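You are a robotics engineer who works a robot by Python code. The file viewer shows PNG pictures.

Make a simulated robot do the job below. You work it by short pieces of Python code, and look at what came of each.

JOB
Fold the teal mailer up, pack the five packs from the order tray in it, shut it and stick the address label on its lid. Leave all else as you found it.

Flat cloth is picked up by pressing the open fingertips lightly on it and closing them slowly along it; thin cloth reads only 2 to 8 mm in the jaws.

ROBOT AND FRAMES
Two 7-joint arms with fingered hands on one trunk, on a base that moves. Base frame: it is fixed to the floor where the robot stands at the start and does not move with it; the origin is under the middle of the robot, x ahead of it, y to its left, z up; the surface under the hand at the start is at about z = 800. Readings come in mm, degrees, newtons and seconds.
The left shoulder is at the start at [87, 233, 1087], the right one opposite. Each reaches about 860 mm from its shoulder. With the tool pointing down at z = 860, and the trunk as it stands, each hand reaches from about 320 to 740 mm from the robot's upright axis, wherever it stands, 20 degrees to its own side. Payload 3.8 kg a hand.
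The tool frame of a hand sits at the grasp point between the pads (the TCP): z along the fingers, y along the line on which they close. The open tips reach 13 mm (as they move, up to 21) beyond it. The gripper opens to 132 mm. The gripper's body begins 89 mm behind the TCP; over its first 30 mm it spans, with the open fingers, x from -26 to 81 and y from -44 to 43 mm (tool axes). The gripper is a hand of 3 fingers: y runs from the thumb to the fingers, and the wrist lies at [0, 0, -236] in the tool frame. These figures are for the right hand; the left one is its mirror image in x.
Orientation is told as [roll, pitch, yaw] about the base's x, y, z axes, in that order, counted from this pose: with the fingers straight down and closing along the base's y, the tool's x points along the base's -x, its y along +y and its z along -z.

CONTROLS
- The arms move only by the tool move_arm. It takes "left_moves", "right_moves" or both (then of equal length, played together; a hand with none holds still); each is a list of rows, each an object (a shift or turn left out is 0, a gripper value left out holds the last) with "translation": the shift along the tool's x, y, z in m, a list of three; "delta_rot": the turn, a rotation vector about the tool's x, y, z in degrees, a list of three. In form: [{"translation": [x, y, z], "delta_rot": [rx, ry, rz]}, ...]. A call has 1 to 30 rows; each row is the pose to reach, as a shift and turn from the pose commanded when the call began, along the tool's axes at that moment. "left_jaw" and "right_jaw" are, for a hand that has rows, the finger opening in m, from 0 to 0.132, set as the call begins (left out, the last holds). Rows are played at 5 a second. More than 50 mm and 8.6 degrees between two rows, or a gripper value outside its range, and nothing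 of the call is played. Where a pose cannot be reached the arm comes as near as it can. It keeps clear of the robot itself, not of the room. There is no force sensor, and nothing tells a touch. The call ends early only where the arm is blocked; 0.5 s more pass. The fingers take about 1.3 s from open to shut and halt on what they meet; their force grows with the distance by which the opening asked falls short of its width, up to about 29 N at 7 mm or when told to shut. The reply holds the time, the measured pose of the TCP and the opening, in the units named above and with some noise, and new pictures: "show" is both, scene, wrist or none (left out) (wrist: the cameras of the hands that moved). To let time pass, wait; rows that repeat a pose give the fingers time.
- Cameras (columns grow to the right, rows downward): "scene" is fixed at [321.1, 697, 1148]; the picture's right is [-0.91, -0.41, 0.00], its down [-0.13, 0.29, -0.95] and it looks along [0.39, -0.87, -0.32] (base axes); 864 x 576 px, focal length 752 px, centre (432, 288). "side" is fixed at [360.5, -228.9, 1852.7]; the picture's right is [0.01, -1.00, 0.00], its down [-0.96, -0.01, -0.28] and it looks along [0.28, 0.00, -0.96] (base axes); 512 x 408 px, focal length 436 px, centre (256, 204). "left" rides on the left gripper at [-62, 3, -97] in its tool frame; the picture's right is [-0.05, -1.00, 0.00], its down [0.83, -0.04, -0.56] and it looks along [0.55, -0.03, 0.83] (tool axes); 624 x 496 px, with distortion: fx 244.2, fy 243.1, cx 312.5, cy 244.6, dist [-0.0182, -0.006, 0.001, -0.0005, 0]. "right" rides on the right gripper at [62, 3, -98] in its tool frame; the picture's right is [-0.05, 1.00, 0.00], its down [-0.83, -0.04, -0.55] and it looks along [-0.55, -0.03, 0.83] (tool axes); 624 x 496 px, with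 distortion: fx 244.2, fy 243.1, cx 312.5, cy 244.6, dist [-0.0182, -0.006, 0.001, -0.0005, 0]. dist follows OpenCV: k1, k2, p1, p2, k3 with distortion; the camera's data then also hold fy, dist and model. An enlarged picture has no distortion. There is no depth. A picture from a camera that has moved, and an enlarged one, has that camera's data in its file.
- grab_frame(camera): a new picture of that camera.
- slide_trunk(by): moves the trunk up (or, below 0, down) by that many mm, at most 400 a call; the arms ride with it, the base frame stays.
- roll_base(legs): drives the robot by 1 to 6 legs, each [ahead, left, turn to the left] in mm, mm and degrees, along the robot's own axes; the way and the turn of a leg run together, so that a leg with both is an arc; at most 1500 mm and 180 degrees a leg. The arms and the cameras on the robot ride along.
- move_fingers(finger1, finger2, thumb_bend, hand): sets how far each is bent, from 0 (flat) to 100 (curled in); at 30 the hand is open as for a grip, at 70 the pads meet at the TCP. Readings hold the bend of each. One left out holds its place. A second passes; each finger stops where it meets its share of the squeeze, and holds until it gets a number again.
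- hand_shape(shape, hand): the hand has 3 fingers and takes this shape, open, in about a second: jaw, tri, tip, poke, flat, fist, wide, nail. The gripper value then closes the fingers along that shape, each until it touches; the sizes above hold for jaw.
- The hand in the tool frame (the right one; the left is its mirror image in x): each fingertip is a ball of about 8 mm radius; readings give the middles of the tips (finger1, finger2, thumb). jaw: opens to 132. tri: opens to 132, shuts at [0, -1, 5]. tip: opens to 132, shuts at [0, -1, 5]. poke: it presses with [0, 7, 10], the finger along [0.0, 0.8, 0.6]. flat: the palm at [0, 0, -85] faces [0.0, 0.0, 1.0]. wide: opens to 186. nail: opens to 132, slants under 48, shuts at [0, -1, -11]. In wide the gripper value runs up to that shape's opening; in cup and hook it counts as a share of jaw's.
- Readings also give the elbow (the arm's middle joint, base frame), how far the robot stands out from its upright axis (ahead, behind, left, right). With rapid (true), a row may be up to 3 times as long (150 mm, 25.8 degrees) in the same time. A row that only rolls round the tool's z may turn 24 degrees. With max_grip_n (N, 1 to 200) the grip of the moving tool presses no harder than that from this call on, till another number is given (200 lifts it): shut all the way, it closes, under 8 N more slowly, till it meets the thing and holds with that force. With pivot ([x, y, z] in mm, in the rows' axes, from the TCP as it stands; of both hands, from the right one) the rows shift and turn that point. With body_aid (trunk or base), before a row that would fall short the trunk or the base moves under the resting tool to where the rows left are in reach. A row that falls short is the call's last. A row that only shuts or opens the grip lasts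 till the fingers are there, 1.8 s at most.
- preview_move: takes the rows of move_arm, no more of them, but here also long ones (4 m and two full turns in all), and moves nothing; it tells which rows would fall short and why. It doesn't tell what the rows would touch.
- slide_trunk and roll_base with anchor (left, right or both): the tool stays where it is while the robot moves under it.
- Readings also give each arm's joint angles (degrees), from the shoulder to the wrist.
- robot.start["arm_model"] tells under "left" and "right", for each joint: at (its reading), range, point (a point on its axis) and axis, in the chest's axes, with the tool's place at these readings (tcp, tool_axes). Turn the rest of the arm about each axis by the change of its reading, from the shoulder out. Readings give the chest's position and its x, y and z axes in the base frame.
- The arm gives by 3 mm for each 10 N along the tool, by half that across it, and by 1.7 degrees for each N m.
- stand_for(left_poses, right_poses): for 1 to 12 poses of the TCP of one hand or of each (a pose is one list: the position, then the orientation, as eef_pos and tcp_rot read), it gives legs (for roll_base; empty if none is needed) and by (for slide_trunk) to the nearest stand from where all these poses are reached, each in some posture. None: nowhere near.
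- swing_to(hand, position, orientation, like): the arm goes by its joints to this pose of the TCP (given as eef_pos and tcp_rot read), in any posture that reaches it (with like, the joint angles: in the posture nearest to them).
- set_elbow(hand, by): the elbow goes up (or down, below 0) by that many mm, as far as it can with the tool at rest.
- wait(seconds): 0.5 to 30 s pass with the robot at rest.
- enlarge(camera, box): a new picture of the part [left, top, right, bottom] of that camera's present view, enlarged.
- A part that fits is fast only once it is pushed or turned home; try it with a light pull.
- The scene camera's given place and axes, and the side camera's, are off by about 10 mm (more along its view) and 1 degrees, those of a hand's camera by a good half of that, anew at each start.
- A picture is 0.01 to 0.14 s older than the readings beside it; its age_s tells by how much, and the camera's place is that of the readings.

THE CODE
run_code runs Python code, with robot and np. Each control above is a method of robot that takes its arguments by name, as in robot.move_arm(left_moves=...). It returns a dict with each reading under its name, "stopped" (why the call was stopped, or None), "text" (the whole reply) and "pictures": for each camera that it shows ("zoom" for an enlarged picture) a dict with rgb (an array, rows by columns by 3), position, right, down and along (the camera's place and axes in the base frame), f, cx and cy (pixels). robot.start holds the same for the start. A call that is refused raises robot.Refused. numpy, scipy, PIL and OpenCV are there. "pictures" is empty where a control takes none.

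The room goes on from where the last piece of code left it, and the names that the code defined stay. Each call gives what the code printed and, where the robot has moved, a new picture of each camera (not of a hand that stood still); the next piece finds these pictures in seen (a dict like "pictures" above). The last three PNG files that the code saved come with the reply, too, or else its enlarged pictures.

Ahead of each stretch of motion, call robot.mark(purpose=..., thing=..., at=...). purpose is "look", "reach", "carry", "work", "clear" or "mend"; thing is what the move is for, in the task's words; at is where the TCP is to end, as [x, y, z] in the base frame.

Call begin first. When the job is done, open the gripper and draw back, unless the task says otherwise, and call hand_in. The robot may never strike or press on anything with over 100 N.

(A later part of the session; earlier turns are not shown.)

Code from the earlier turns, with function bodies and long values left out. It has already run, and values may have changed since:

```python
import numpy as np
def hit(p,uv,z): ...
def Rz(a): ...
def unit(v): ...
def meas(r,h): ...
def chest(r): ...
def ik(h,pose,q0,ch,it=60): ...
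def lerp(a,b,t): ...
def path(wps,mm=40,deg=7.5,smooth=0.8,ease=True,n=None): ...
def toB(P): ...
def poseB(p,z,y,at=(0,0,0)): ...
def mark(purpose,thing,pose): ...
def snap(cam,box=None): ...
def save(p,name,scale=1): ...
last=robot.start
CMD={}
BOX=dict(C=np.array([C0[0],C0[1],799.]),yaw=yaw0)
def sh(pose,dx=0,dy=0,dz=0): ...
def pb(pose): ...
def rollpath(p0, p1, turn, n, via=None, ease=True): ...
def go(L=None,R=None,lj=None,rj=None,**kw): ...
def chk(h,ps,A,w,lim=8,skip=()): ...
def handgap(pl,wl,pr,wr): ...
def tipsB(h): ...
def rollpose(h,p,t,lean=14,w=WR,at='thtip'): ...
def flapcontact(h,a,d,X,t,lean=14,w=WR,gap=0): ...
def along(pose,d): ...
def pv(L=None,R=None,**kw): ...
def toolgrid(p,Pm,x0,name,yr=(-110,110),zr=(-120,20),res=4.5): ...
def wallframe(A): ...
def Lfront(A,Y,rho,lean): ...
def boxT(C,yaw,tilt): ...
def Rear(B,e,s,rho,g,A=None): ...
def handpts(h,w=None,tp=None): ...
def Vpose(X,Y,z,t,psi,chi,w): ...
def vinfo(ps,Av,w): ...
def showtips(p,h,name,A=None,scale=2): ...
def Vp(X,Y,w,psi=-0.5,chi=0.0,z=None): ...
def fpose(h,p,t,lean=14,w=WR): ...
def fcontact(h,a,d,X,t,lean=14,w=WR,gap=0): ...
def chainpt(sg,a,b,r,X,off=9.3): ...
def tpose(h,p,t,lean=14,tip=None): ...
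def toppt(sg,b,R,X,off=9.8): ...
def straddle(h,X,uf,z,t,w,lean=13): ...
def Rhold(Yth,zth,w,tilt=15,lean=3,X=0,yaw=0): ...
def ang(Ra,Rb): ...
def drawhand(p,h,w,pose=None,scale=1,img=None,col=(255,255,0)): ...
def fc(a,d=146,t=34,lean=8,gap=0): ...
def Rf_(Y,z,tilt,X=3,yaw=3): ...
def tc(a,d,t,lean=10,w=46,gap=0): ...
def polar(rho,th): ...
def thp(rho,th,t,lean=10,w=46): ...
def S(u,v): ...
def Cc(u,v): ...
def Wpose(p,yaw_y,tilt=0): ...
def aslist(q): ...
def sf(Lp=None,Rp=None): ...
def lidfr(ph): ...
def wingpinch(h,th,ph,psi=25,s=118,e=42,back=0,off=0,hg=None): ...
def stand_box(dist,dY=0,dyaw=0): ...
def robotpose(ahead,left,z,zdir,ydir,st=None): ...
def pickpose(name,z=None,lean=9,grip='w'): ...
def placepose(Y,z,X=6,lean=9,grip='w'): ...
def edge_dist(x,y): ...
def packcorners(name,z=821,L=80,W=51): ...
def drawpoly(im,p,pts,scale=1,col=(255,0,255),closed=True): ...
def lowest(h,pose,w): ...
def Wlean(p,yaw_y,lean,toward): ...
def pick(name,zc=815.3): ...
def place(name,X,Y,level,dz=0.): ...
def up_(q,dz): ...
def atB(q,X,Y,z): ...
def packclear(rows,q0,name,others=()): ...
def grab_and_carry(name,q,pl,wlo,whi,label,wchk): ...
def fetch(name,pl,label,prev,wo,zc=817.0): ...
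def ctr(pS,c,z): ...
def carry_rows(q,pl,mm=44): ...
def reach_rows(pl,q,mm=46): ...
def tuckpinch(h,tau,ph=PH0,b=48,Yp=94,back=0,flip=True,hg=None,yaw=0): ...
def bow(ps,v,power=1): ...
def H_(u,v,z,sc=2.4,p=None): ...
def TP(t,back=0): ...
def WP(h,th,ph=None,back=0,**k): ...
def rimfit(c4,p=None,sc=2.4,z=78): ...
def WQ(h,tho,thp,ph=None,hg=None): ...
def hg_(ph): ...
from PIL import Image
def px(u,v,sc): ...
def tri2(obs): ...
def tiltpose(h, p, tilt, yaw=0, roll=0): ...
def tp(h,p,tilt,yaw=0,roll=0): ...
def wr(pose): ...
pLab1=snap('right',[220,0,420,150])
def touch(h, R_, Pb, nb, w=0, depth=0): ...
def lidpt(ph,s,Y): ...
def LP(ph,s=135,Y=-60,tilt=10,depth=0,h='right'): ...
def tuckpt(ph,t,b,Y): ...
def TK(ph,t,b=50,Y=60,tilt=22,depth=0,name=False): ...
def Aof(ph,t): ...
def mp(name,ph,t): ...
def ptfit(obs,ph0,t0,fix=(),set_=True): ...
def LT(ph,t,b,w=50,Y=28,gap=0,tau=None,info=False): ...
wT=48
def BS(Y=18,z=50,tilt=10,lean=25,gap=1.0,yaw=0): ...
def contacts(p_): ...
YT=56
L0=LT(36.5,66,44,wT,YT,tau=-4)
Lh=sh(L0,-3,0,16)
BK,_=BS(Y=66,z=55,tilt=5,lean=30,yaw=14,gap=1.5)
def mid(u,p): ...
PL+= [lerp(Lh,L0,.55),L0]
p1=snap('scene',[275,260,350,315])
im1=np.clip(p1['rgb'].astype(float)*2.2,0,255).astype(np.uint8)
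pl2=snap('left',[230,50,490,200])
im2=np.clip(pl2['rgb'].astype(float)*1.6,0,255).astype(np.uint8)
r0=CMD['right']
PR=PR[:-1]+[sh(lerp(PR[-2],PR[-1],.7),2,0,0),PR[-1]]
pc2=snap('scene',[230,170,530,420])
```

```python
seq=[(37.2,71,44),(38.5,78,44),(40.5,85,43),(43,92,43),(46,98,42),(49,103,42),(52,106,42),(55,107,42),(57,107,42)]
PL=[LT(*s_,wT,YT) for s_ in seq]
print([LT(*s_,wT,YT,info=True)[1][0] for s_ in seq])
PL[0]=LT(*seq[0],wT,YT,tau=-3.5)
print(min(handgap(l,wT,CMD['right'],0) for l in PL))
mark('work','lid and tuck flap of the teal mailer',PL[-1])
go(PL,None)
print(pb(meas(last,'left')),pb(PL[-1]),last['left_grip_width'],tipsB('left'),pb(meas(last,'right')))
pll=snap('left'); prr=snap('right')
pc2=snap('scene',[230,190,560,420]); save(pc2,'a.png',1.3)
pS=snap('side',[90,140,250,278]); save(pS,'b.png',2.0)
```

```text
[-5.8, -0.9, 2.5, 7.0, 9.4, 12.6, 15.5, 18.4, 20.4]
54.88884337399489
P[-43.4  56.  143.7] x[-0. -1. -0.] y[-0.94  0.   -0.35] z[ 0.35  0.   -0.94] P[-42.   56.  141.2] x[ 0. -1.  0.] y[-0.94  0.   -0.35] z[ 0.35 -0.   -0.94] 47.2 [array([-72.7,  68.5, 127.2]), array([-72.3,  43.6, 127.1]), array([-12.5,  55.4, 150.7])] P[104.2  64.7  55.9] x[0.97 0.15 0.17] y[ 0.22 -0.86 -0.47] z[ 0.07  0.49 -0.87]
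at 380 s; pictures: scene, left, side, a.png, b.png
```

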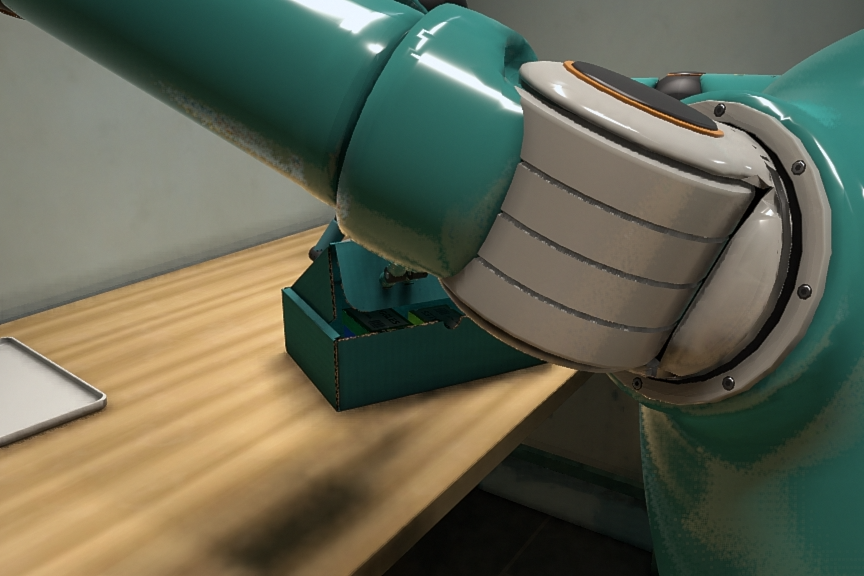

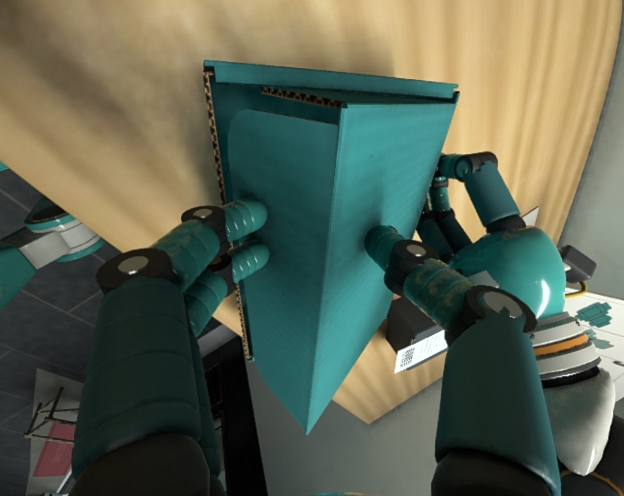

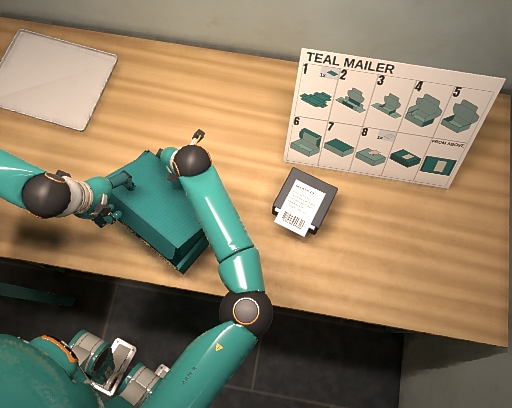

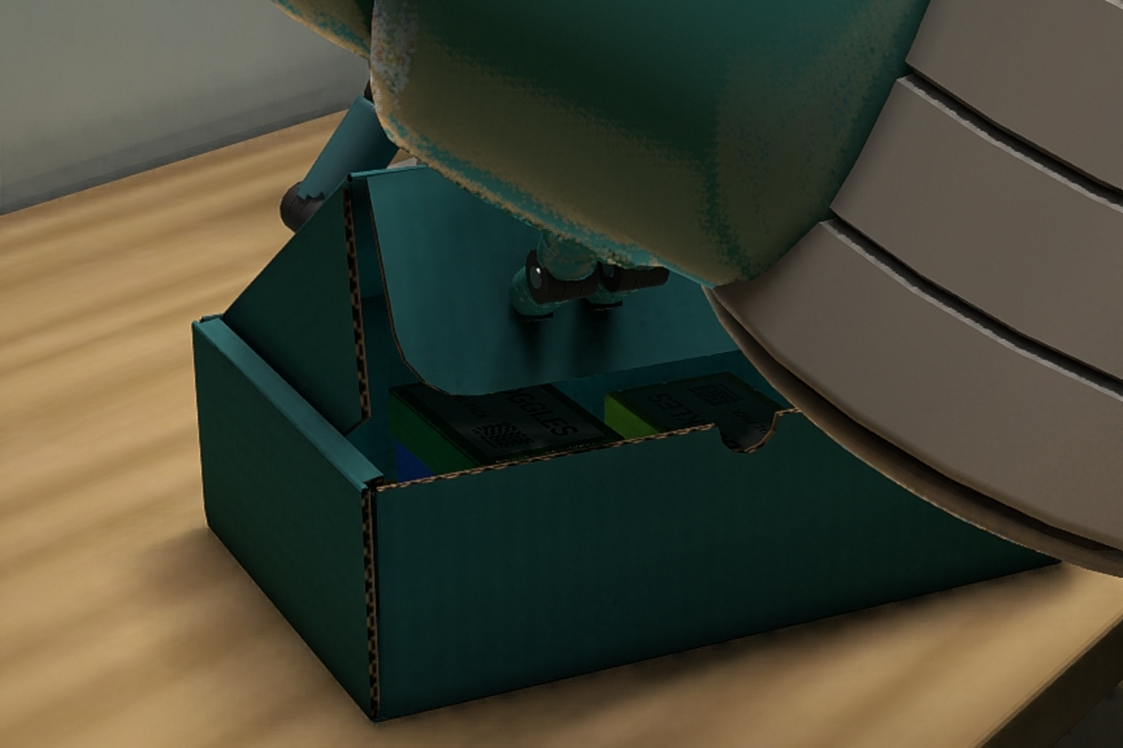

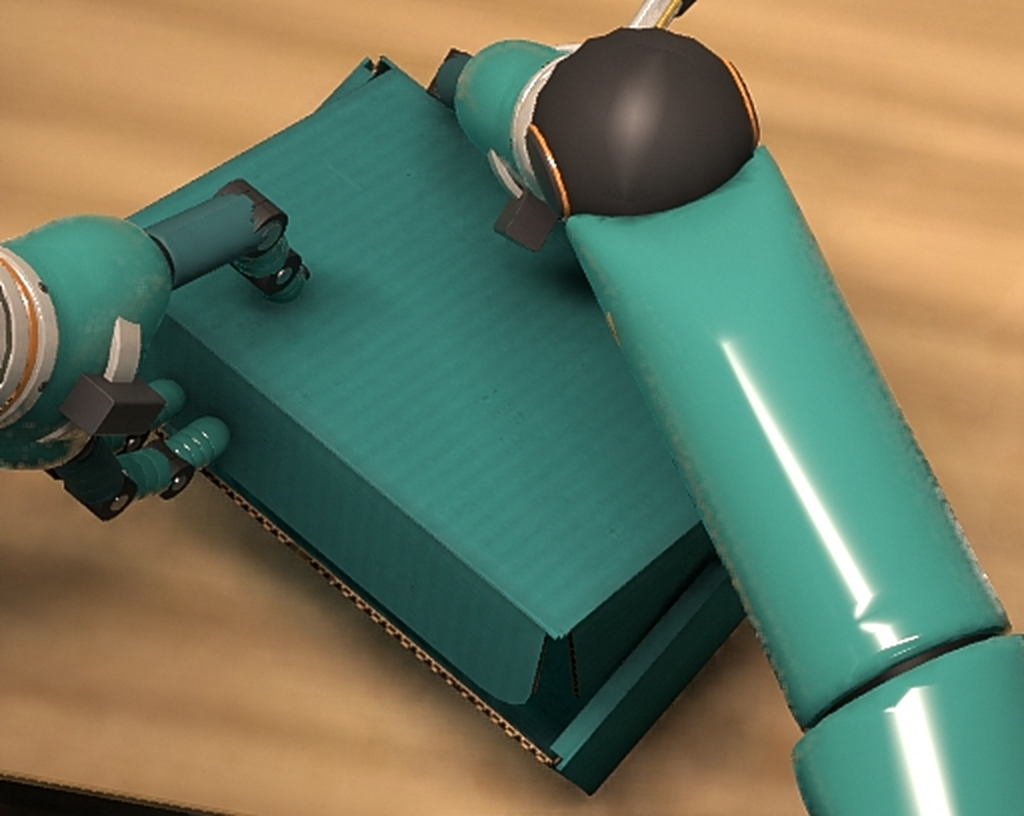

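```python
obs=[(pll,1,'lidL',(343,104),1),(pll,1,'lidR',(307,434),.6),(pll,1,'rfL',(204,60),1),(pll,1,'rbL',(458,85),1),(pll,1,'t48L',(244,111),.5),
(pc2,1.3,'bfL',(375,720),.5),(pc2,1.3,'rfL',(364,490),.5),(pc2,1.3,'rbL',(192,324),.5),(pc2,1.3,'lidL',(350,175),.5),(pc2,1.3,'t48L',(405,357),.5),(pc2,1.3,'t70L',(490,394),.4),(pc2,1.3,'bfR',(1060,562),.3),
(pS,2.0,'lidR',(558,638),.4),(pS,2.0,'t48R',(533,693),.4),(pS,2.0,'rfR',(565,770),.3),(pS,2.0,'rbL',(367,58),.3)]
x=ptfit(obs,57,107,set_=False)
print(BOX)
print(mp('t70L',x[3],x[4]).round(1))
for ph in (62,64,66): print(ph,mp('t70L',ph,x[4]).round(1))
```

```text
C [643.  -14.7] yaw -38.54 phi 57.8 tuck 97.6 res [('lidL', [0.8, -0.3]), ('lidR', [-0.1, -0.3]), ('rfL', [0.5, -1.0]), ('rbL', [0.1, -1.5]), ('t48L', [0.4, -1.0]), ('bfL', [2.0, 1.1]), ('rfL', [1.6, -0.1]), ('rbL', [2.4, -0.1]), ('lidL', [1.7, 0.8]), ('t48L', [0.6, -2.7]), ('t70L', [0.1, 0.6]), ('bfR', [1.3, 0.3]), ('lidR', [1.5, 1.3]), ('t48R', [0.6, 2.1]), ('rfR', [0.3, 1.0]), ('rbL', [0.1, 1.4])]
{'C': array([645.24, -13.08, 799.  ]), 'yaw': -38.495269218555364}
[-79.6  89.   98.2]
62 [-80.7  89.   86.1]
64 [-80.9  89.   80.3]
66 [-80.9  89.   74.5]
at 380 s; pictures: none, as the robot has not moved
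```

```python
seq=[(57.8,111,42),(59,115,42),(61,117,41),(63.5,117,40),(66,116,39),(68.5,114,36),(71,111,33),(73,108,30)]
PL=[LT(*s_,wT,YT) for s_ in seq]
for s_,p_ in zip(seq,PL): print(s_,toB(p_[0]).round(1),LT(*s_,wT,YT,info=True)[1][0],chk('left',[p_],Aof(*s_[:2]),wT,lim=20,skip=('lid','tuck')),round(handgap(p_,wT,CMD['right'],0)),mp('t70L',*s_[:2]).round(0))
mark('work','tuck flap of the teal mailer',PL[-1])
go(PL,None)
print(pb(meas(last,'left')),pb(PL[-1]),last['left_grip_width'],tipsB('left'),pb(meas(last,'right')))
pll=snap('left'); prr=snap('right')
pc2=snap('scene',[230,190,560,420]); save(pc2,'a.png',1.3)
pS=snap('side',[90,140,250,278]); save(pS,'b.png',2.0)
```

```text
(57.8, 111, 42) [-40.1  56.  137.9] 20.7 {} 62 [-64.  89.  93.]
(59, 115, 42) [-38.3  56.  133.8] 21.1 {} 61 [-60.  89.  89.]
(61, 117, 41) [-38.2  56.  129.3] 21.3 {} 60 [-58.  89.  84.]
(63.5, 117, 40) [-40.   56.  124.3] 22.5 {} 62 [-58.  89.  77.]
(66, 116, 39) [-42.4  56.  119.5] 24.0 {'F': (18.9, 0)} 65 [-59.  89.  71.]
(68.5, 114, 36) [-44.6  56.  115.6] 23.3 {'F': (14.6, 0)} 66 [-61.  89.  65.]
(71, 111, 33) [-47.3  56.  111.9] 22.6 {'F': (10.1, 0)} 68 [-64.  89.  58.]
(73, 108, 30) [-49.2  56.  109.2] 21.4 {'F': (6.8, 0)} 68 [-67.  89.  53.]
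P[-49.1  56.6 110.5] x[-0.   -1.   -0.01] y[-0.93  0.   -0.37] z[ 0.37  0.   -0.93] P[-49.2  56.  109.2] x[-0. -1.  0.] y[-0.93  0.   -0.36] z[ 0.36  0.   -0.93] 48.1 [array([-78.4,  69. ,  93.1]), array([-77.6,  44.1,  93.3]), array([-17.3,  56.8, 118.7])] P[104.2  64.7  55.9] x[0.97 0.15 0.17] y[ 0.22 -0.86 -0.47] z[ 0.07  0.49 -0.87]
at 382 s; pictures: scene, left, side, a.png, b.png
```

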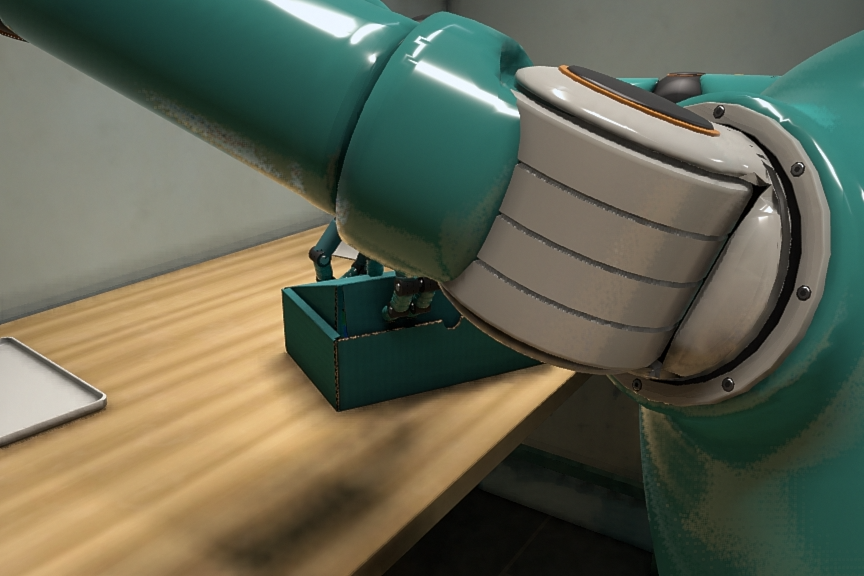

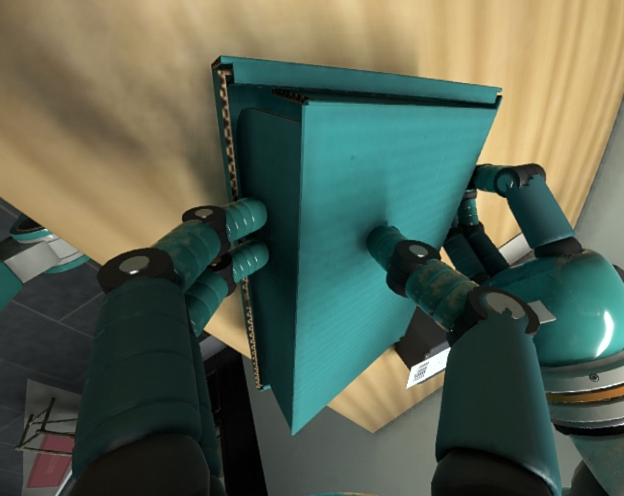

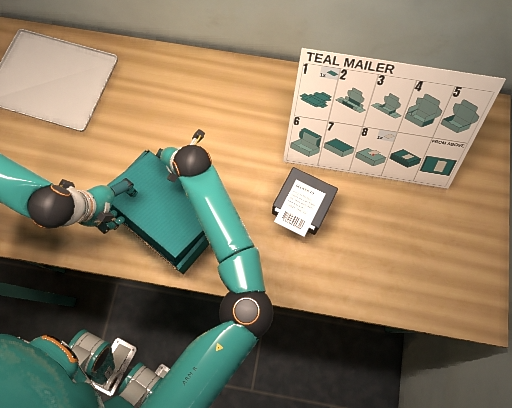

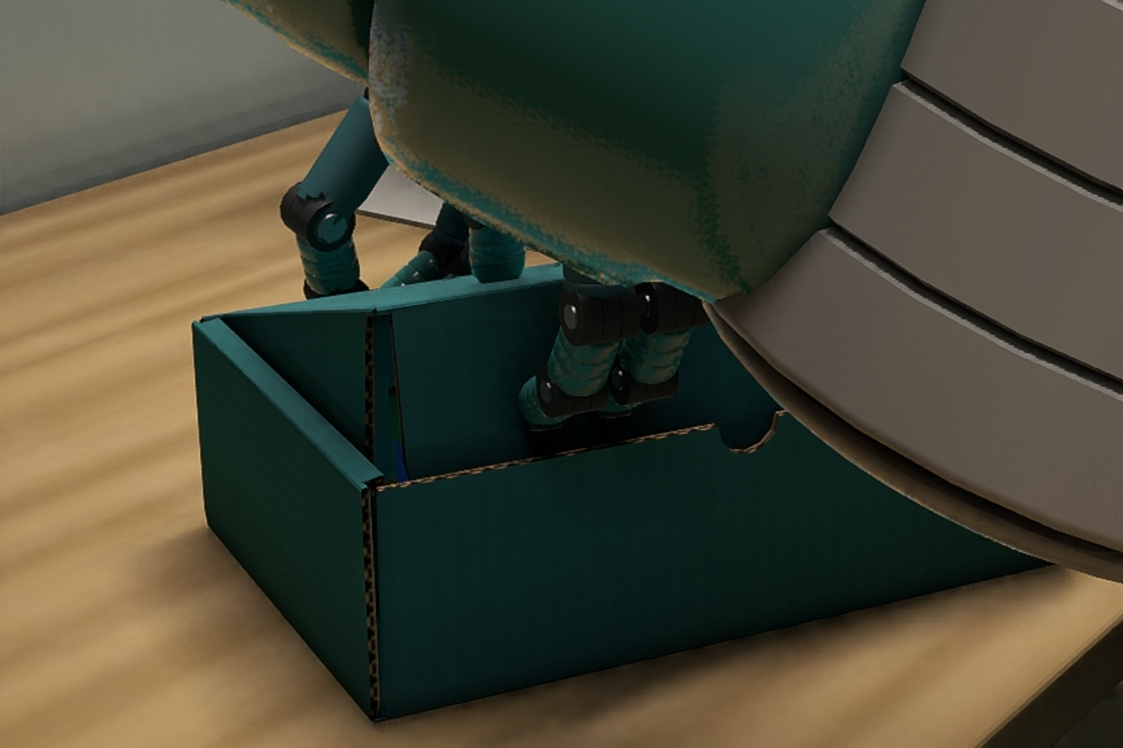

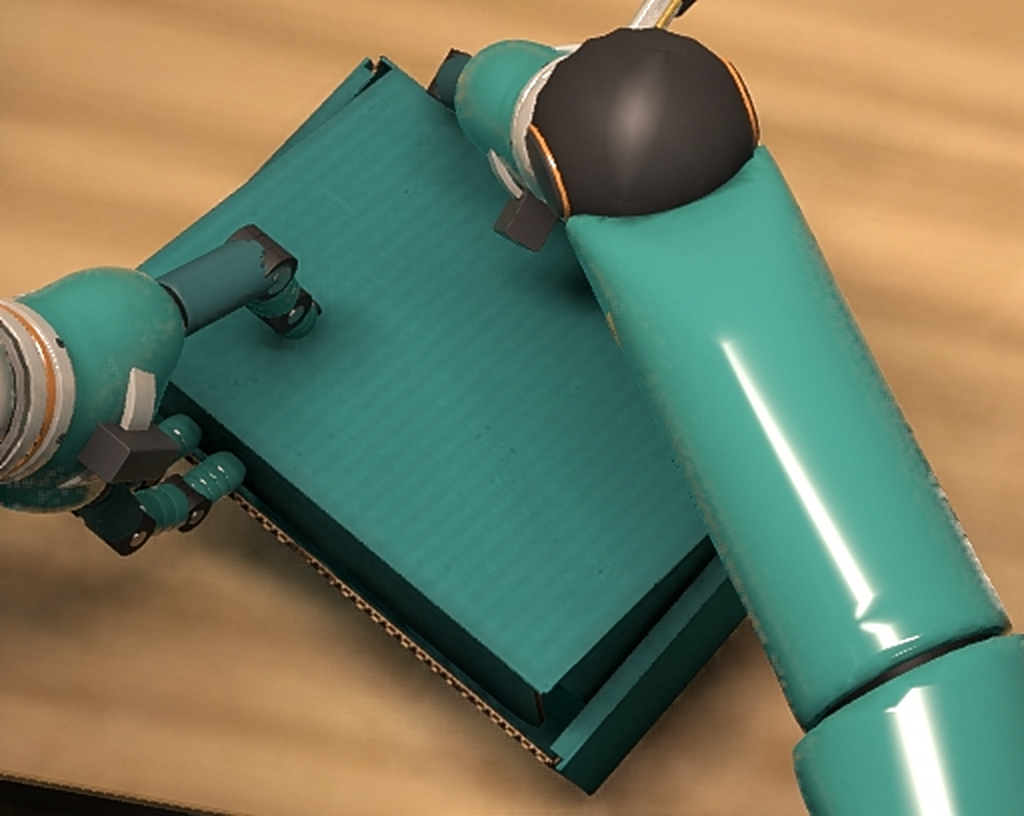

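```python
def TH(ph,s,tau,w=wT,Y=YT,depth=0,info=False):
    P,n=handpts('left',w); n=np.array(n); mt=np.array([k.startswith('th') for k in n])&(P[:,2]>-40)
    Pl,nl=lidpt(ph,s,Y); a=np.radians(tau); z=np.array([np.sin(a),0,-np.cos(a)]); y=np.array([-np.cos(a),0,-np.sin(a)]); Rb=np.column_stack([np.cross(y,z),y,z])
    Q=P[:,:3]@Rb.T; d=Q[mt]@nl-P[mt,3]; i=np.argmin(d); tip=Q[list(n).index('thtip')]; c=tip-nl*(tip@nl-d[i]); c[1]=0
    p_=poseB(Pl-c-nl*depth,z,y)
    return (p_,n[mt][i]) if info else p_
print(LT(73,108,30,wT,YT,info=True)[1])
seq2=[(73.5,115,16),(75,122,10),(78,128,5),(82,132,2),(86,134,0),(89,135,0),(90.5,135,0),(91.3,135,0)]
PL=[TH(*s_) for s_ in seq2]
for s_,p_ in zip(seq2,PL):
    ph=s_[0]; cr=mp('lidL',ph,0); t=180-ph-np.degrees(np.arcsin((cr[0]+80)/70))
    print(s_,toB(p_[0]).round(1),TH(*s_,info=True)[1],round(t),chk('left',[p_],Aof(ph,t),wT,lim=20),round(handgap(p_,wT,CMD['right'],0)))
print(pv(PL,None))
```

```text
(21.4, np.float64(0.0), np.str_('f1tip'), np.str_('thtip'), 109)
(73.5, 115, 16) [-55.9  56.  113. ] thtip 96 {'F': (11.0, 0), 'lid': (0.0, 0), 'tuck': (1.6, 0)} 69
(75, 122, 10) [-64.1  56.  115.5] thtip 95 {'lid': (0.0, 0), 'tuck': (11.9, 0)} 70
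(78, 128, 5) [-72.1  56.  113.5] thtip 94 {'lid': (0.0, 0)} 71
(82, 132, 2) [-78.1  56.  107.1] thtip 91 {'lid': (0.0, 0)} 73
(86, 134, 0) [-81.6  56.   99.7] thnail 88 {'lid': (0.0, 0), 'tuck': (18.3, 0)} 74
(89, 135, 0) [-83.4  56.   93.1] thnail 86 {'lid': (0.0, 0), 'tuck': (17.5, 0)} 76
(90.5, 135, 0) [-83.7  56.   89.7] thnail 84 {'lid': (0.0, 0), 'tuck': (17.6, 0)} 77
(91.3, 135, 0) [-83.8  56.   87.9] thnail 83 {'lid': (0.0, 0), 'tuck': (17.6, 0)} 77
every row is in reach
at 382 s; pictures: scene, side
```

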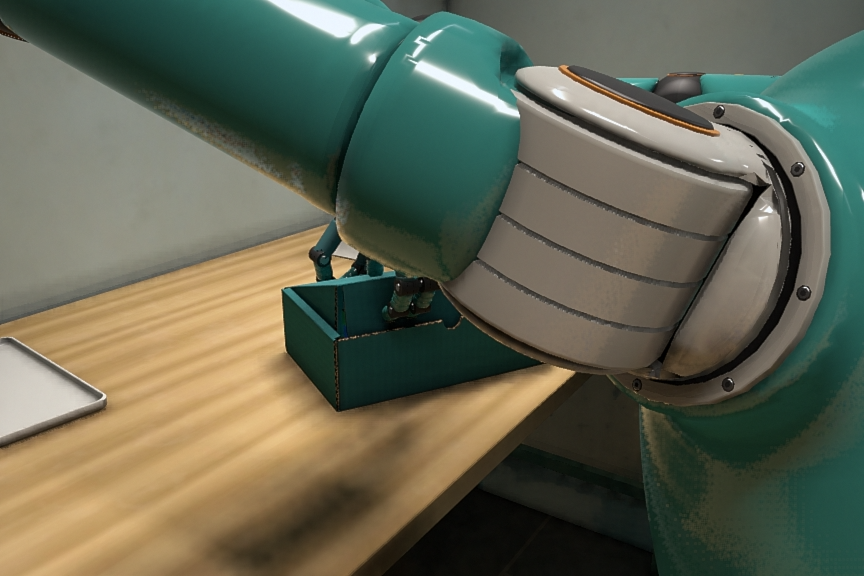

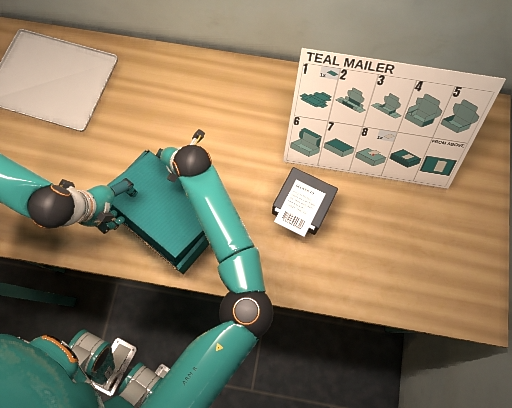

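```python
seq2=[(73.5,111,14),(75,113,7),(78,115,1),(82,116,-3),(86,117,-5),(89,117,-5),(90.5,117,-5),(91.5,117,-5)]
PL=[TH(*s_) for s_ in seq2]
for s_,p_ in zip(seq2,PL):
    ph=s_[0]; cr=mp('lidL',ph,0); t=180-ph-np.degrees(np.arcsin((cr[0]+80)/70))
    print(s_,toB(p_[0]).round(1),TH(*s_,info=True)[1],round(t),chk('left',[p_],Aof(ph,t),wT,lim=20),round(handgap(p_,wT,CMD['right'],0)))
mark('work','lid of the teal mailer',PL[-1])
go(PL,None)
print(pb(meas(last,'left')),pb(PL[-1]),last['left_grip_width'],tipsB('left'),pb(meas(last,'right')))
pll=snap('left'); prr=snap('right')
pc2=snap('scene',[250,230,560,420]); save(pc2,'a.png',1.3)
pS=snap('side',[90,140,250,278]); save(pS,'b.png',2.0)
```

```text
(73.5, 111, 14) [-52.2  56.  113. ] thtip 96 {'F': (11.9, 0), 'lid': (0.0, 0), 'tuck': (-1.3, 0)} 64
(75, 113, 7) [-55.5  56.  114.9] thtip 95 {'F': (18.1, 0), 'lid': (0.0, 0), 'tuck': (4.1, 0)} 60
(78, 115, 1) [-59.2  56.  113.1] thtip 94 {'lid': (0.0, 0), 'tuck': (8.3, 0)} 57
(82, 116, -3) [-61.9  56.  108.1] thnail 91 {'lid': (0.0, 0), 'tuck': (10.7, 0)} 56
(86, 117, -5) [-64.2  56.  102. ] thnail 88 {'F': (16.9, 0), 'lid': (0.0, 0), 'tuck': (14.2, 0)} 57
(89, 117, -5) [-65.   56.   96.2] thnail 86 {'F': (12.4, 0), 'lid': (0.0, 0), 'tuck': (15.9, 0)} 58
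(90.5, 117, -5) [-65.3  56.   93.2] thnail 84 {'F': (10.3, 0), 'lid': (0.0, 0), 'tuck': (16.9, 0)} 59
(91.5, 117, -5) [-65.5  56.   91.3] thnail 83 {'F': (9.0, 0), 'lid': (0.0, 0), 'tuck': (17.6, 0)} 59
P[-65.3  57.1  92.7] x[ 0. -1.  0.] y[-1.   -0.    0.08] z[-0.08 -0.   -1.  ] P[-65.5  56.   91.3] x[-0. -1.  0.] y[-1.    0.    0.09] z[-0.09 -0.   -1.  ] 48.4 [array([-97.2,  69.1,  90.1]), array([-97.6,  44.7,  90.2]), array([-32.9,  57. ,  86.3])] P[104.4  65.1  55.8] x[0.97 0.15 0.17] y[ 0.21 -0.86 -0.47] z[ 0.08  0.5  -0.87]
at 384 s; pictures: scene, left, side, a.png, b.png
```

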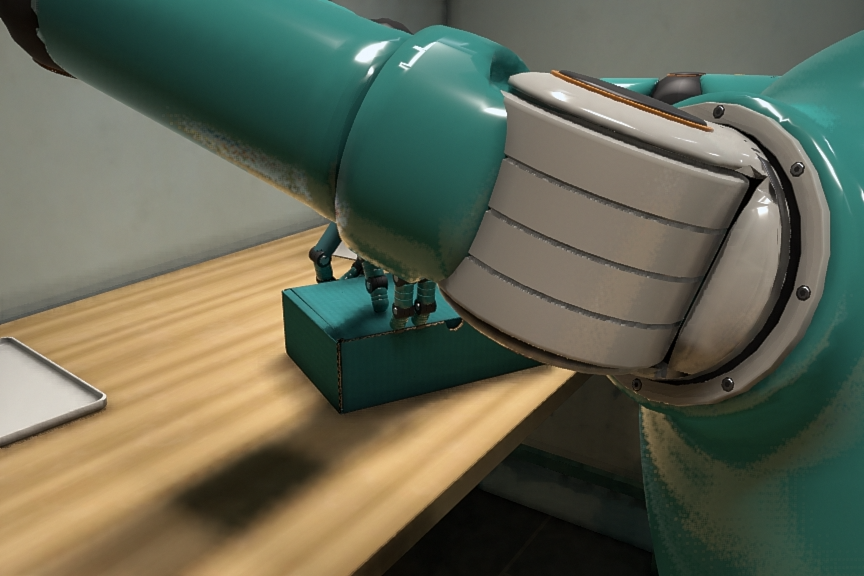

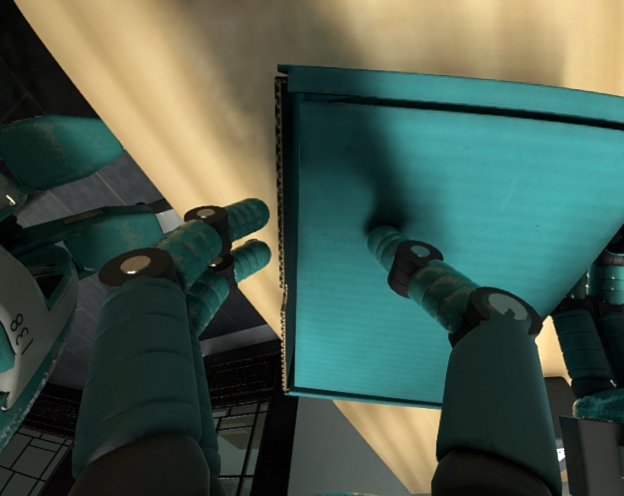

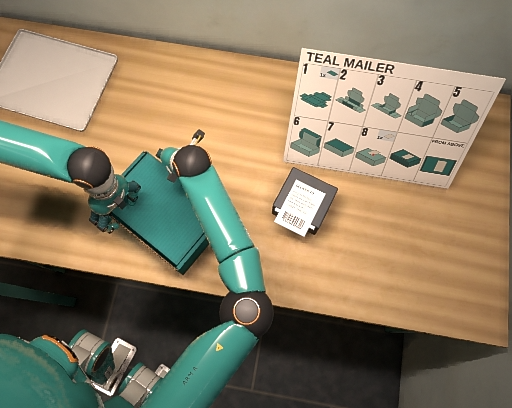

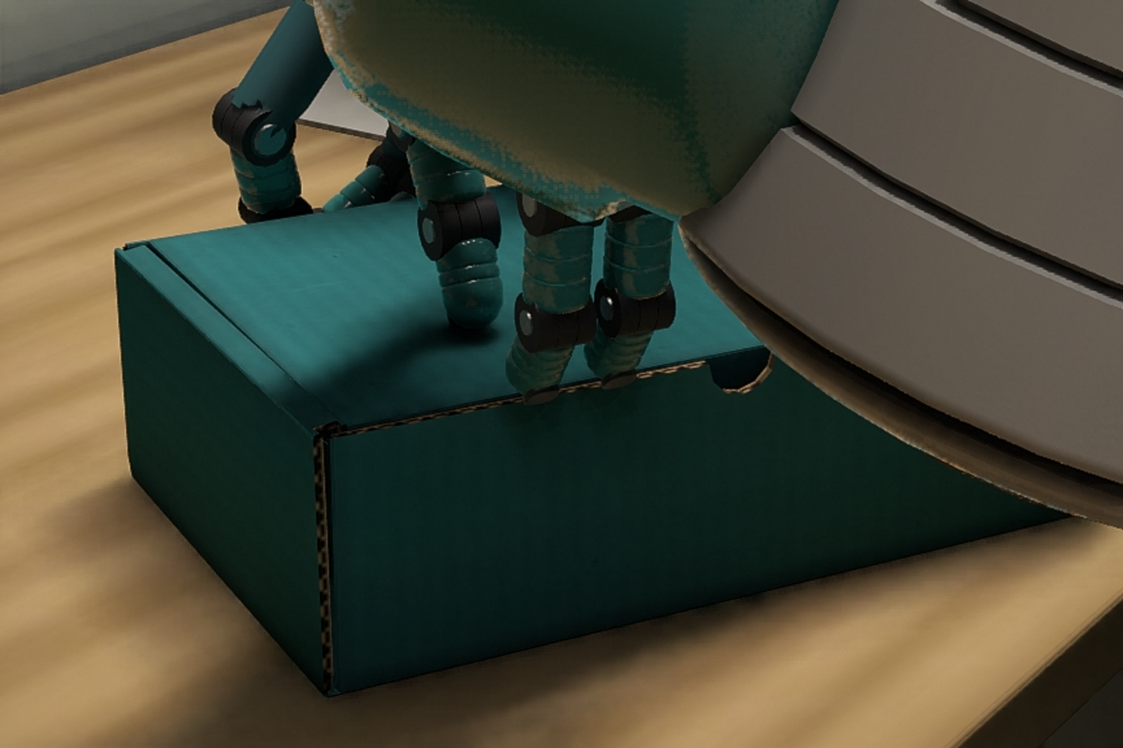

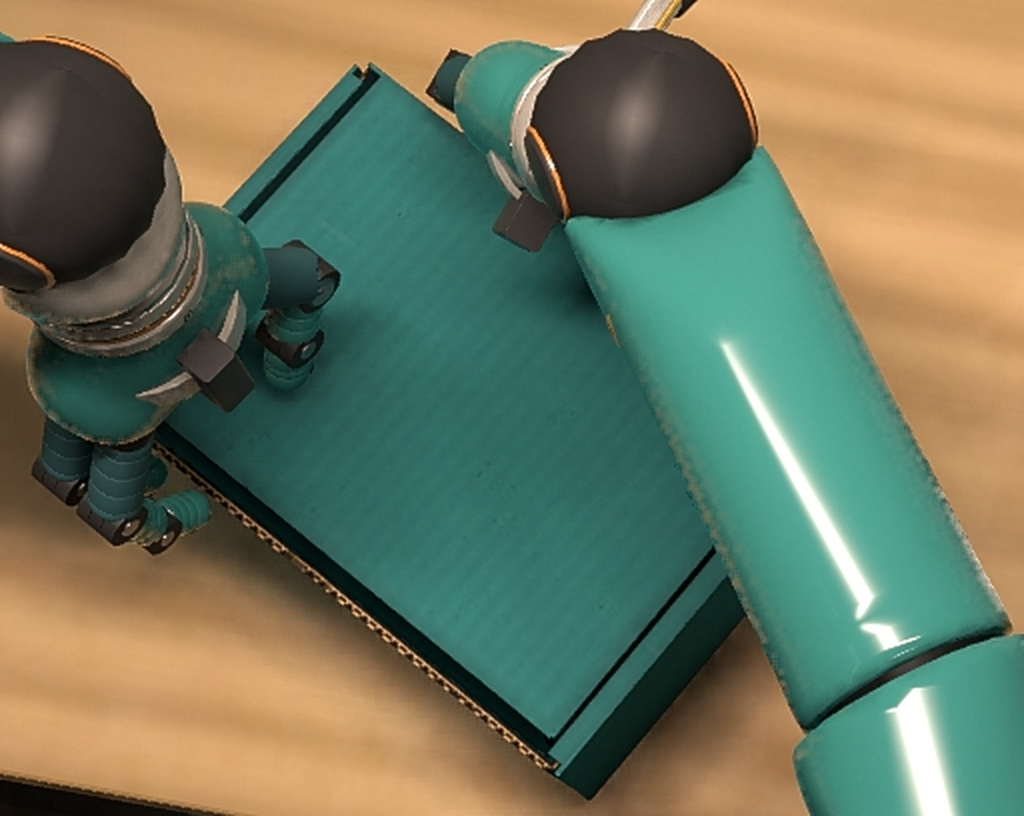

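```python
pcard=snap('side',[350,120,470,192]); save(pcard,'a.png',2.4)
pLs=snap('side',[262,165,352,240]); save(pLs,'b.png',2.0)
save(pLab1,'c.png',1.6)
```

```text
at 384 s; pictures: a.png, b.png, c.png
```

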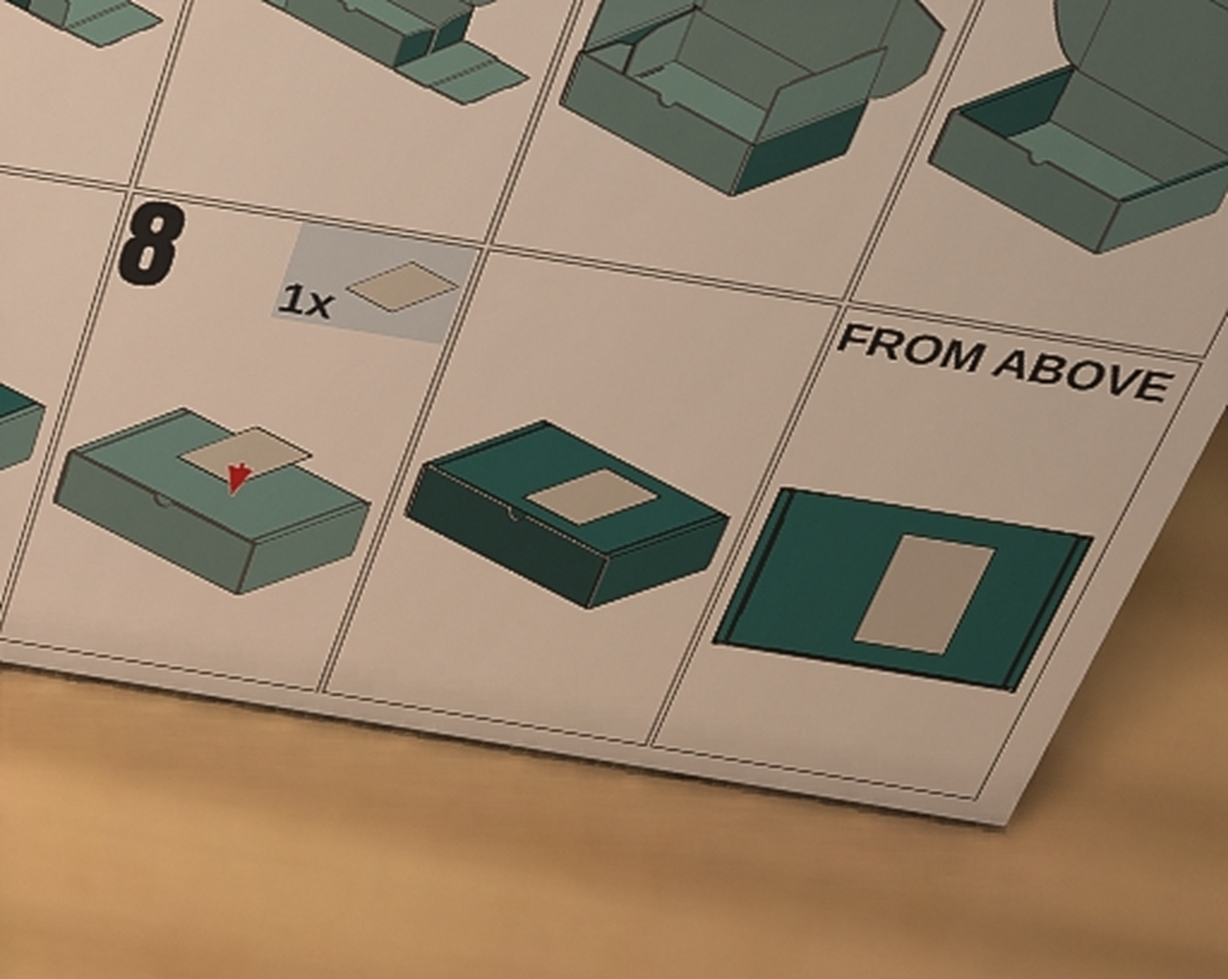

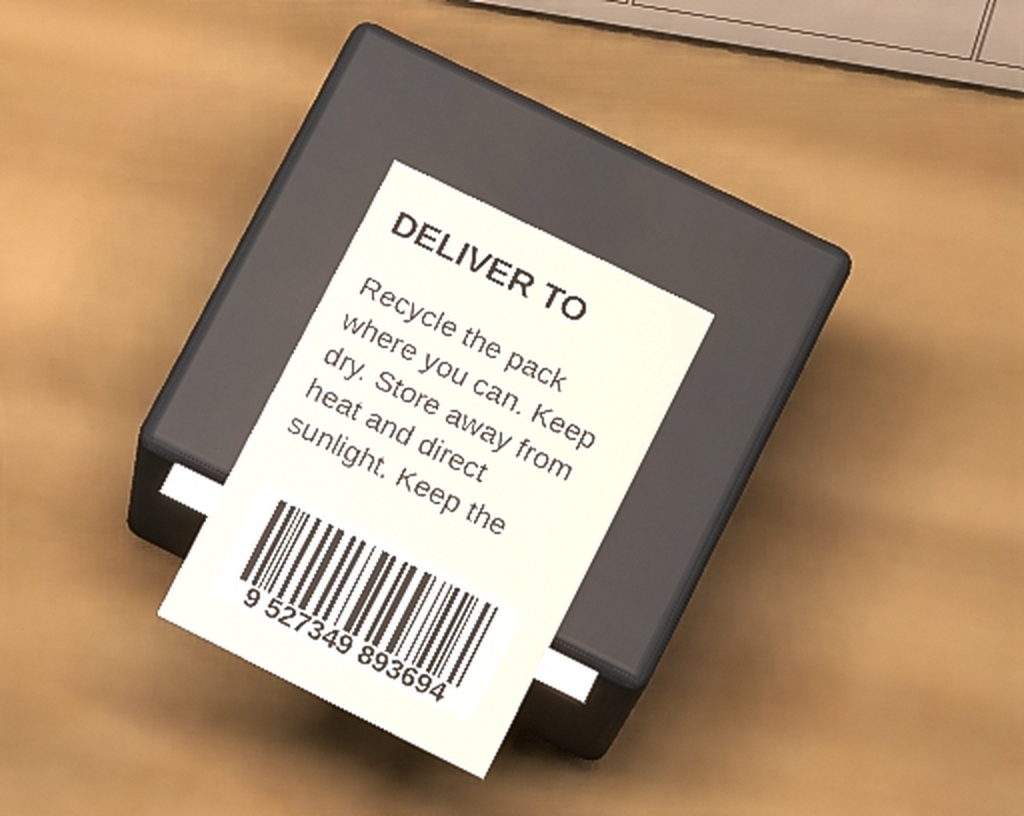

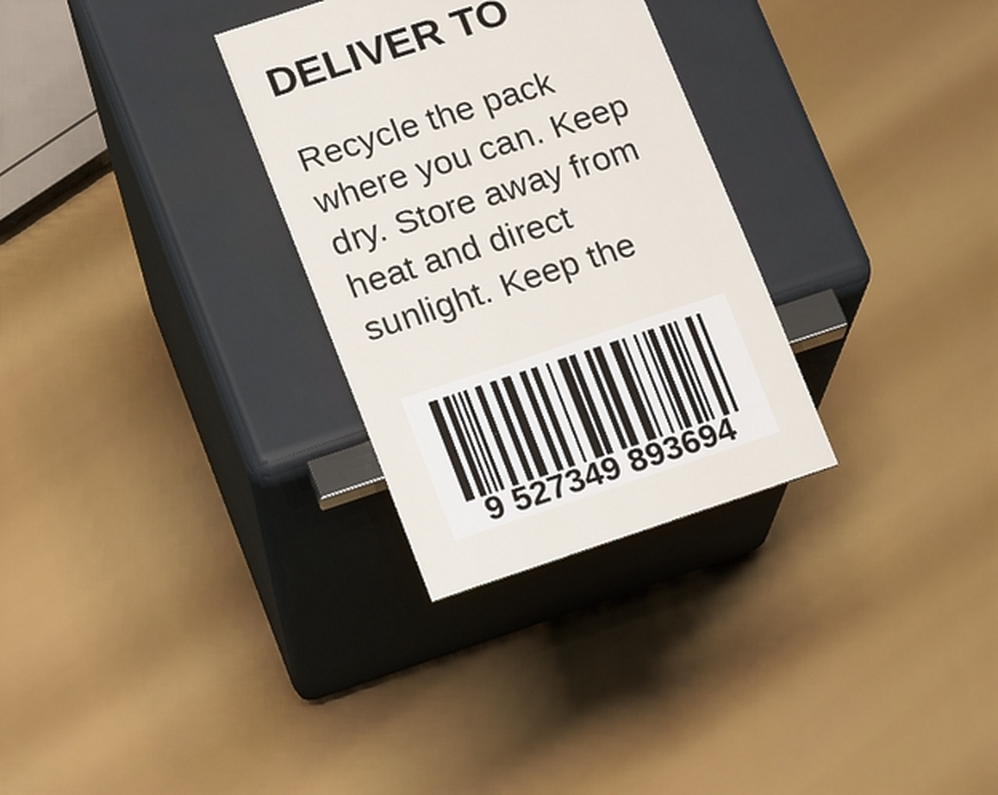

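```python
LBL={}
for nm,a,b in (('BL',(394,159),(215,35)),('FL',(157,613),(432,601)),('FR',(485,779),(838,464)),('lipL',(160,491),(321,500)),('lipR',(586,703),(846,324))):
    x_,e=tri2([(pLs,px(*a,2.0)),(pLab1,px(*b,1.6))]); LBL[nm]=x_; print(nm,x_.round(1),e,hit(pLab1,px(*b,1.6),875).round(1),hit(pLs,px(*a,2.0),875).round(1))
d=LBL['BL']-LBL['FL']; print(np.linalg.norm(d),np.degrees(np.arctan2(d[1],d[0])))
d2=LBL['FL']-LBL['FR']; print(np.linalg.norm(d2),np.degrees(np.arctan2(d2[1],d2[0]))-90)
print('lip from front edge',((LBL['lipL']-LBL['FL'])@unit(d)).round(1),((LBL['lipR']-LBL['FR'])@unit(d)).round(1))
P,n=handpts('right',0)
for w in (0,20,30):
    P,n=handpts('right',w)
    print(w,[(str(k),p_[:3].round(0).tolist(),p_[3]) for k,p_ in zip(n,P) if k.startswith('th')][::2], [(str(k),p_[:3].round(0).tolist()) for k,p_ in zip(n,P) if 'nail' in k])
print(set(n), last['right_joint angles'], last["right joints allow a turn about the tool's z of"])
```

```text
BL [ 720.1 -326.9  870.2] [0.7, 0.7] [ 714.7 -323.6  875. ] [ 718.9 -325.9  875. ]
FL [ 617.1 -274.6  868.2] [1.1, 1.1] [ 613.  -271.7  875. ] [ 616.4 -273.9  875. ]
FR [ 580.9 -342.9  870.9] [1.2, 1.2] [ 578.5 -339.3  875. ] [ 581.2 -342.4  875. ]
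lipL [ 644.8 -275.4  867.3] [0.7, 0.7] [ 639.6 -272.   875. ] [ 643.2 -274.6  875. ]
lipR [ 597.8 -364.8  870.3] [1.1, 1.1] [ 594.9 -360.3  875. ] [ 597.7 -364.   875. ]
115.47774328406237 -26.901324069469613
77.33535249129464 -27.955622766712445
lip from front edge 25.0 24.9
0 [('thtip', [0.0, -9.0, 4.0], np.float64(8.0)), ('thd', [0.0, -15.0, -6.0], np.float64(8.25)), ('thm', [0.0, -21.0, -16.0], np.float64(10.5)), ('thm', [0.0, -31.0, -28.0], np.float64(9.5)), ('thm', [0.0, -41.0, -39.0], np.float64(9.5)), ('thp', [0.0, -43.0, -53.0], np.float64(11.0)), ('thp', [0.0, -38.0, -68.0], np.float64(11.0)), ('thp', [0.0, -32.0, -83.0], np.float64(11.0))] [('f1nail', [12.0, 10.0, 14.0]), ('f2nail', [-12.0, 10.0, 14.0]), ('thnail', [0.0, -13.0, 12.0])]
20 [('thtip', [0.0, -19.0, 4.0], np.float64(8.0)), ('thd', [0.0, -24.0, -7.0], np.float64(8.25)), ('thm', [0.0, -29.0, -17.0], np.float64(10.5)), ('thm', [0.0, -37.0, -29.0], np.float64(9.5)), ('thm', [0.0, -45.0, -41.0], np.float64(9.5)), ('thp', [0.0, -46.0, -54.0], np.float64(11.0)), ('thp', [0.0, -39.0, -69.0], np.float64(11.0)), ('thp', [0.0, -32.0, -84.0], np.float64(11.0))] [('f1nail', [12.0, 20.0, 14.0]), ('f2nail', [-12.0, 20.0, 14.0]), ('thnail', [0.0, -24.0, 11.0])]
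30 [('thtip', [0.0, -24.0, 4.0], np.float64(8.0)), ('thd', [0.0, -28.0, -7.0], np.float64(8.25)), ('thm', [0.0, -32.0, -17.0], np.float64(10.5)), ('thm', [0.0, -40.0, -29.0], np.float64(9.5)), ('thm', [0.0, -48.0, -42.0], np.float64(9.5)), ('thp', [0.0, -48.0, -55.0], np.float64(11.0)), ('thp', [0.0, -40.0, -69.0], np.float64(11.0)), ('thp', [0.0, -33.0, -84.0], np.float64(11.0))] [('f1nail', [12.0, 25.0, 13.0]), ('f2nail', [-12.0, 25.0, 13.0]), ('thnail', [0.0, -29.0, 11.0])]
Traceback (most recent call last):
  File "code265", line 12, in <module>
    print(set(n), last['right_joint angles'], last["right joints allow a turn about the tool's z of"])
                                              ~~~~^^^^^^^^^^^^^^^^^^^^^^^^^^^^^^^^^^^^^^^^^^^^^^^^^^^
KeyError: "right joints allow a turn about the tool's z of"
at 384 s; pictures: none, as the robot has not moved
```

```python
pS=snap('side',[90,140,250,278]); pll=snap('left')
obs=[(pll,1,'rfL',(278,64),1),(pll,1,'rfR',(285,396),.7),(pc2,1.3,'bfL',(329,696),.3),(pc2,1.3,'rfL',(314,433),.3),(pc2,1.3,'rbL',(115,251),.3),(pS,2.0,'rfR',(562,774),.4),(pS,2.0,'rbL',(356,65),.4),(pS,2.0,'bwL',(372,63),.4)]
x=ptfit(obs,90.5,84,fix=('ph','t'),set_=False)
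LY=-27.3; LF=np.array([598.5,-308.3,872.])   # label's front edge, middle
def labpose(depth,tilt,dz=0,F=None,yaw=None,roll=0):
    F=LF if F is None else F; yaw=LY if yaw is None else yaw
    u=Rz(yaw)@np.array([1.,0,0]); t=np.radians(tilt)
    z=u*np.cos(t)-np.array([0,0,np.sin(t)]); y=u*np.sin(t)+np.array([0,0,np.cos(t)])
    R_=np.column_stack([np.cross(y,z),y,z])@Rz(roll)
    return (F+u*depth+np.array([0,0,dz])-R_@np.array([0,-0.5,4.5]),R_)
ch=chest(last)
G=labpose(13,8); print(pb(G))
for q0 in ([60,40,-30,110,-100,40,-60],[60,40,-30,110,-100,40,120],[40,40,0,110,60,40,0],[20,40,0,110,-60,-40,0]):
    q,er,pts=ik('right',G,np.array(q0,float),ch); print(np.round(q),round(er,1),np.round(pts[3]))
for tilt in (10,20,30):
    t=np.radians(tilt); D=poseB([-48,-20.6,100],[np.cos(t),0,-np.sin(t)],[np.sin(t),0,np.cos(t)])
    for q0 in ([100,50,-80,130,-150,100,-60],[100,50,-80,130,-150,100,120],[40,40,0,120,0,-90,0]):
        q,er,pts=ik('right',D,np.array(q0,float),ch); print(tilt,np.round(q),round(er,1),np.round(pts[3]))
    print(pv(None,[G,D]))
```

```text
C [642.  -11.9] yaw -37.6 phi 90.5 tuck 84.0 res [('rfL', [0.5, -0.7]), ('rfR', [0.7, -1.0]), ('bfL', [0.7, 0.5]), ('rfL', [0.7, 0.2]), ('rbL', [1.0, -0.0]), ('rfR', [0.6, 0.9]), ('rbL', [-0.2, 1.4]), ('bwL', [-0.0, 1.4])]
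P[ 155.6 -258.5   74.1] x[-0.19  0.98  0.  ] y[0.14 0.03 0.99] z[ 0.97  0.19 -0.14]
[  34.   18.   10.  120. -161.   46. -169.] 53.3 [ 159. -114.  752.]
[  48.  -15.   37.  121. -160.   55.  140.] 0.1 [277.  31. 767.]
[ 39.  -1.  22. 120.  16. -49. -19.] 0.0 [218. -29. 745.]
[ 33.  25.   4. 120.   3. -44.  20.] 0.0 [ 142. -144.  764.]
10 [ 146.    9. -123.  126. -129.  111.  -14.] 0.3 [ 458.  -11. 1191.]
10 [ -63.  -20.  -76.  134. -161.    8.   97.] 253.8 [ -32.  289. 1018.]
10 [ 45.   2. -52. 126. -62. -94.  46.] 0.2 [246. -18. 752.]
right hand would fall short: row 1, 2 (row 1: joint 5 at its end (1 is at the shoulder); short by 78.0 mm and 31.0 degrees; another posture of the arm reaches the last pose; with body_aid the robot looks for a place from which the rows are in reach)
right fingertips at the last pose, as now bent (base frame): [[603.0, 7.0, 902.0], [589.0, -12.0, 900.0], [594.0, -1.0, 899.0]]
20 [ 141.   19. -114.  129. -131.  108.  -26.] 0.3 [ 452.  -74. 1188.]
20 [ -63.  -20.  -86.  138. -161.   14.   96.] 276.3 [ -31.  291. 1023.]
20 [  48.   -3.  -47.  128.  -54. -102.   39.] 0.1 [270.   1. 762.]
right hand would fall short: row 1, 2 (row 1: joint 5 at its end (1 is at the shoulder); short by 78.0 mm and 31.0 degrees; another posture of the arm reaches the last pose; with body_aid the robot looks for a place from which the rows are in reach)
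right fingertips at the last pose, as now bent (base frame): [[604.0, 7.0, 901.0], [589.0, -12.0, 899.0], [594.0, -1.0, 899.0]]
30 [ 134.   29. -102.  130. -130.  107.  -39.] 0.3 [ 440. -130. 1168.]
30 [   7.  -20.  -44.  141. -161.   92.  169.] 415.9 [114. 154. 775.]
30 [  50.  -10.  -40.  128.  -50. -108.   30.] 0.2 [288.  34. 773.]
right hand would fall short: row 1, 2 (row 1: joint 5 at its end (1 is at the shoulder); short by 78.0 mm and 31.0 degrees; another posture of the arm reaches the last pose; with body_aid the robot looks for a place from which the rows are in reach)
right fingertips at the last pose, as now bent (base frame): [[604.0, 7.0, 901.0], [589.0, -12.0, 898.0], [594.0, -1.0, 899.0]]
at 384 s; pictures: scene, side, 996_zoom.png
```

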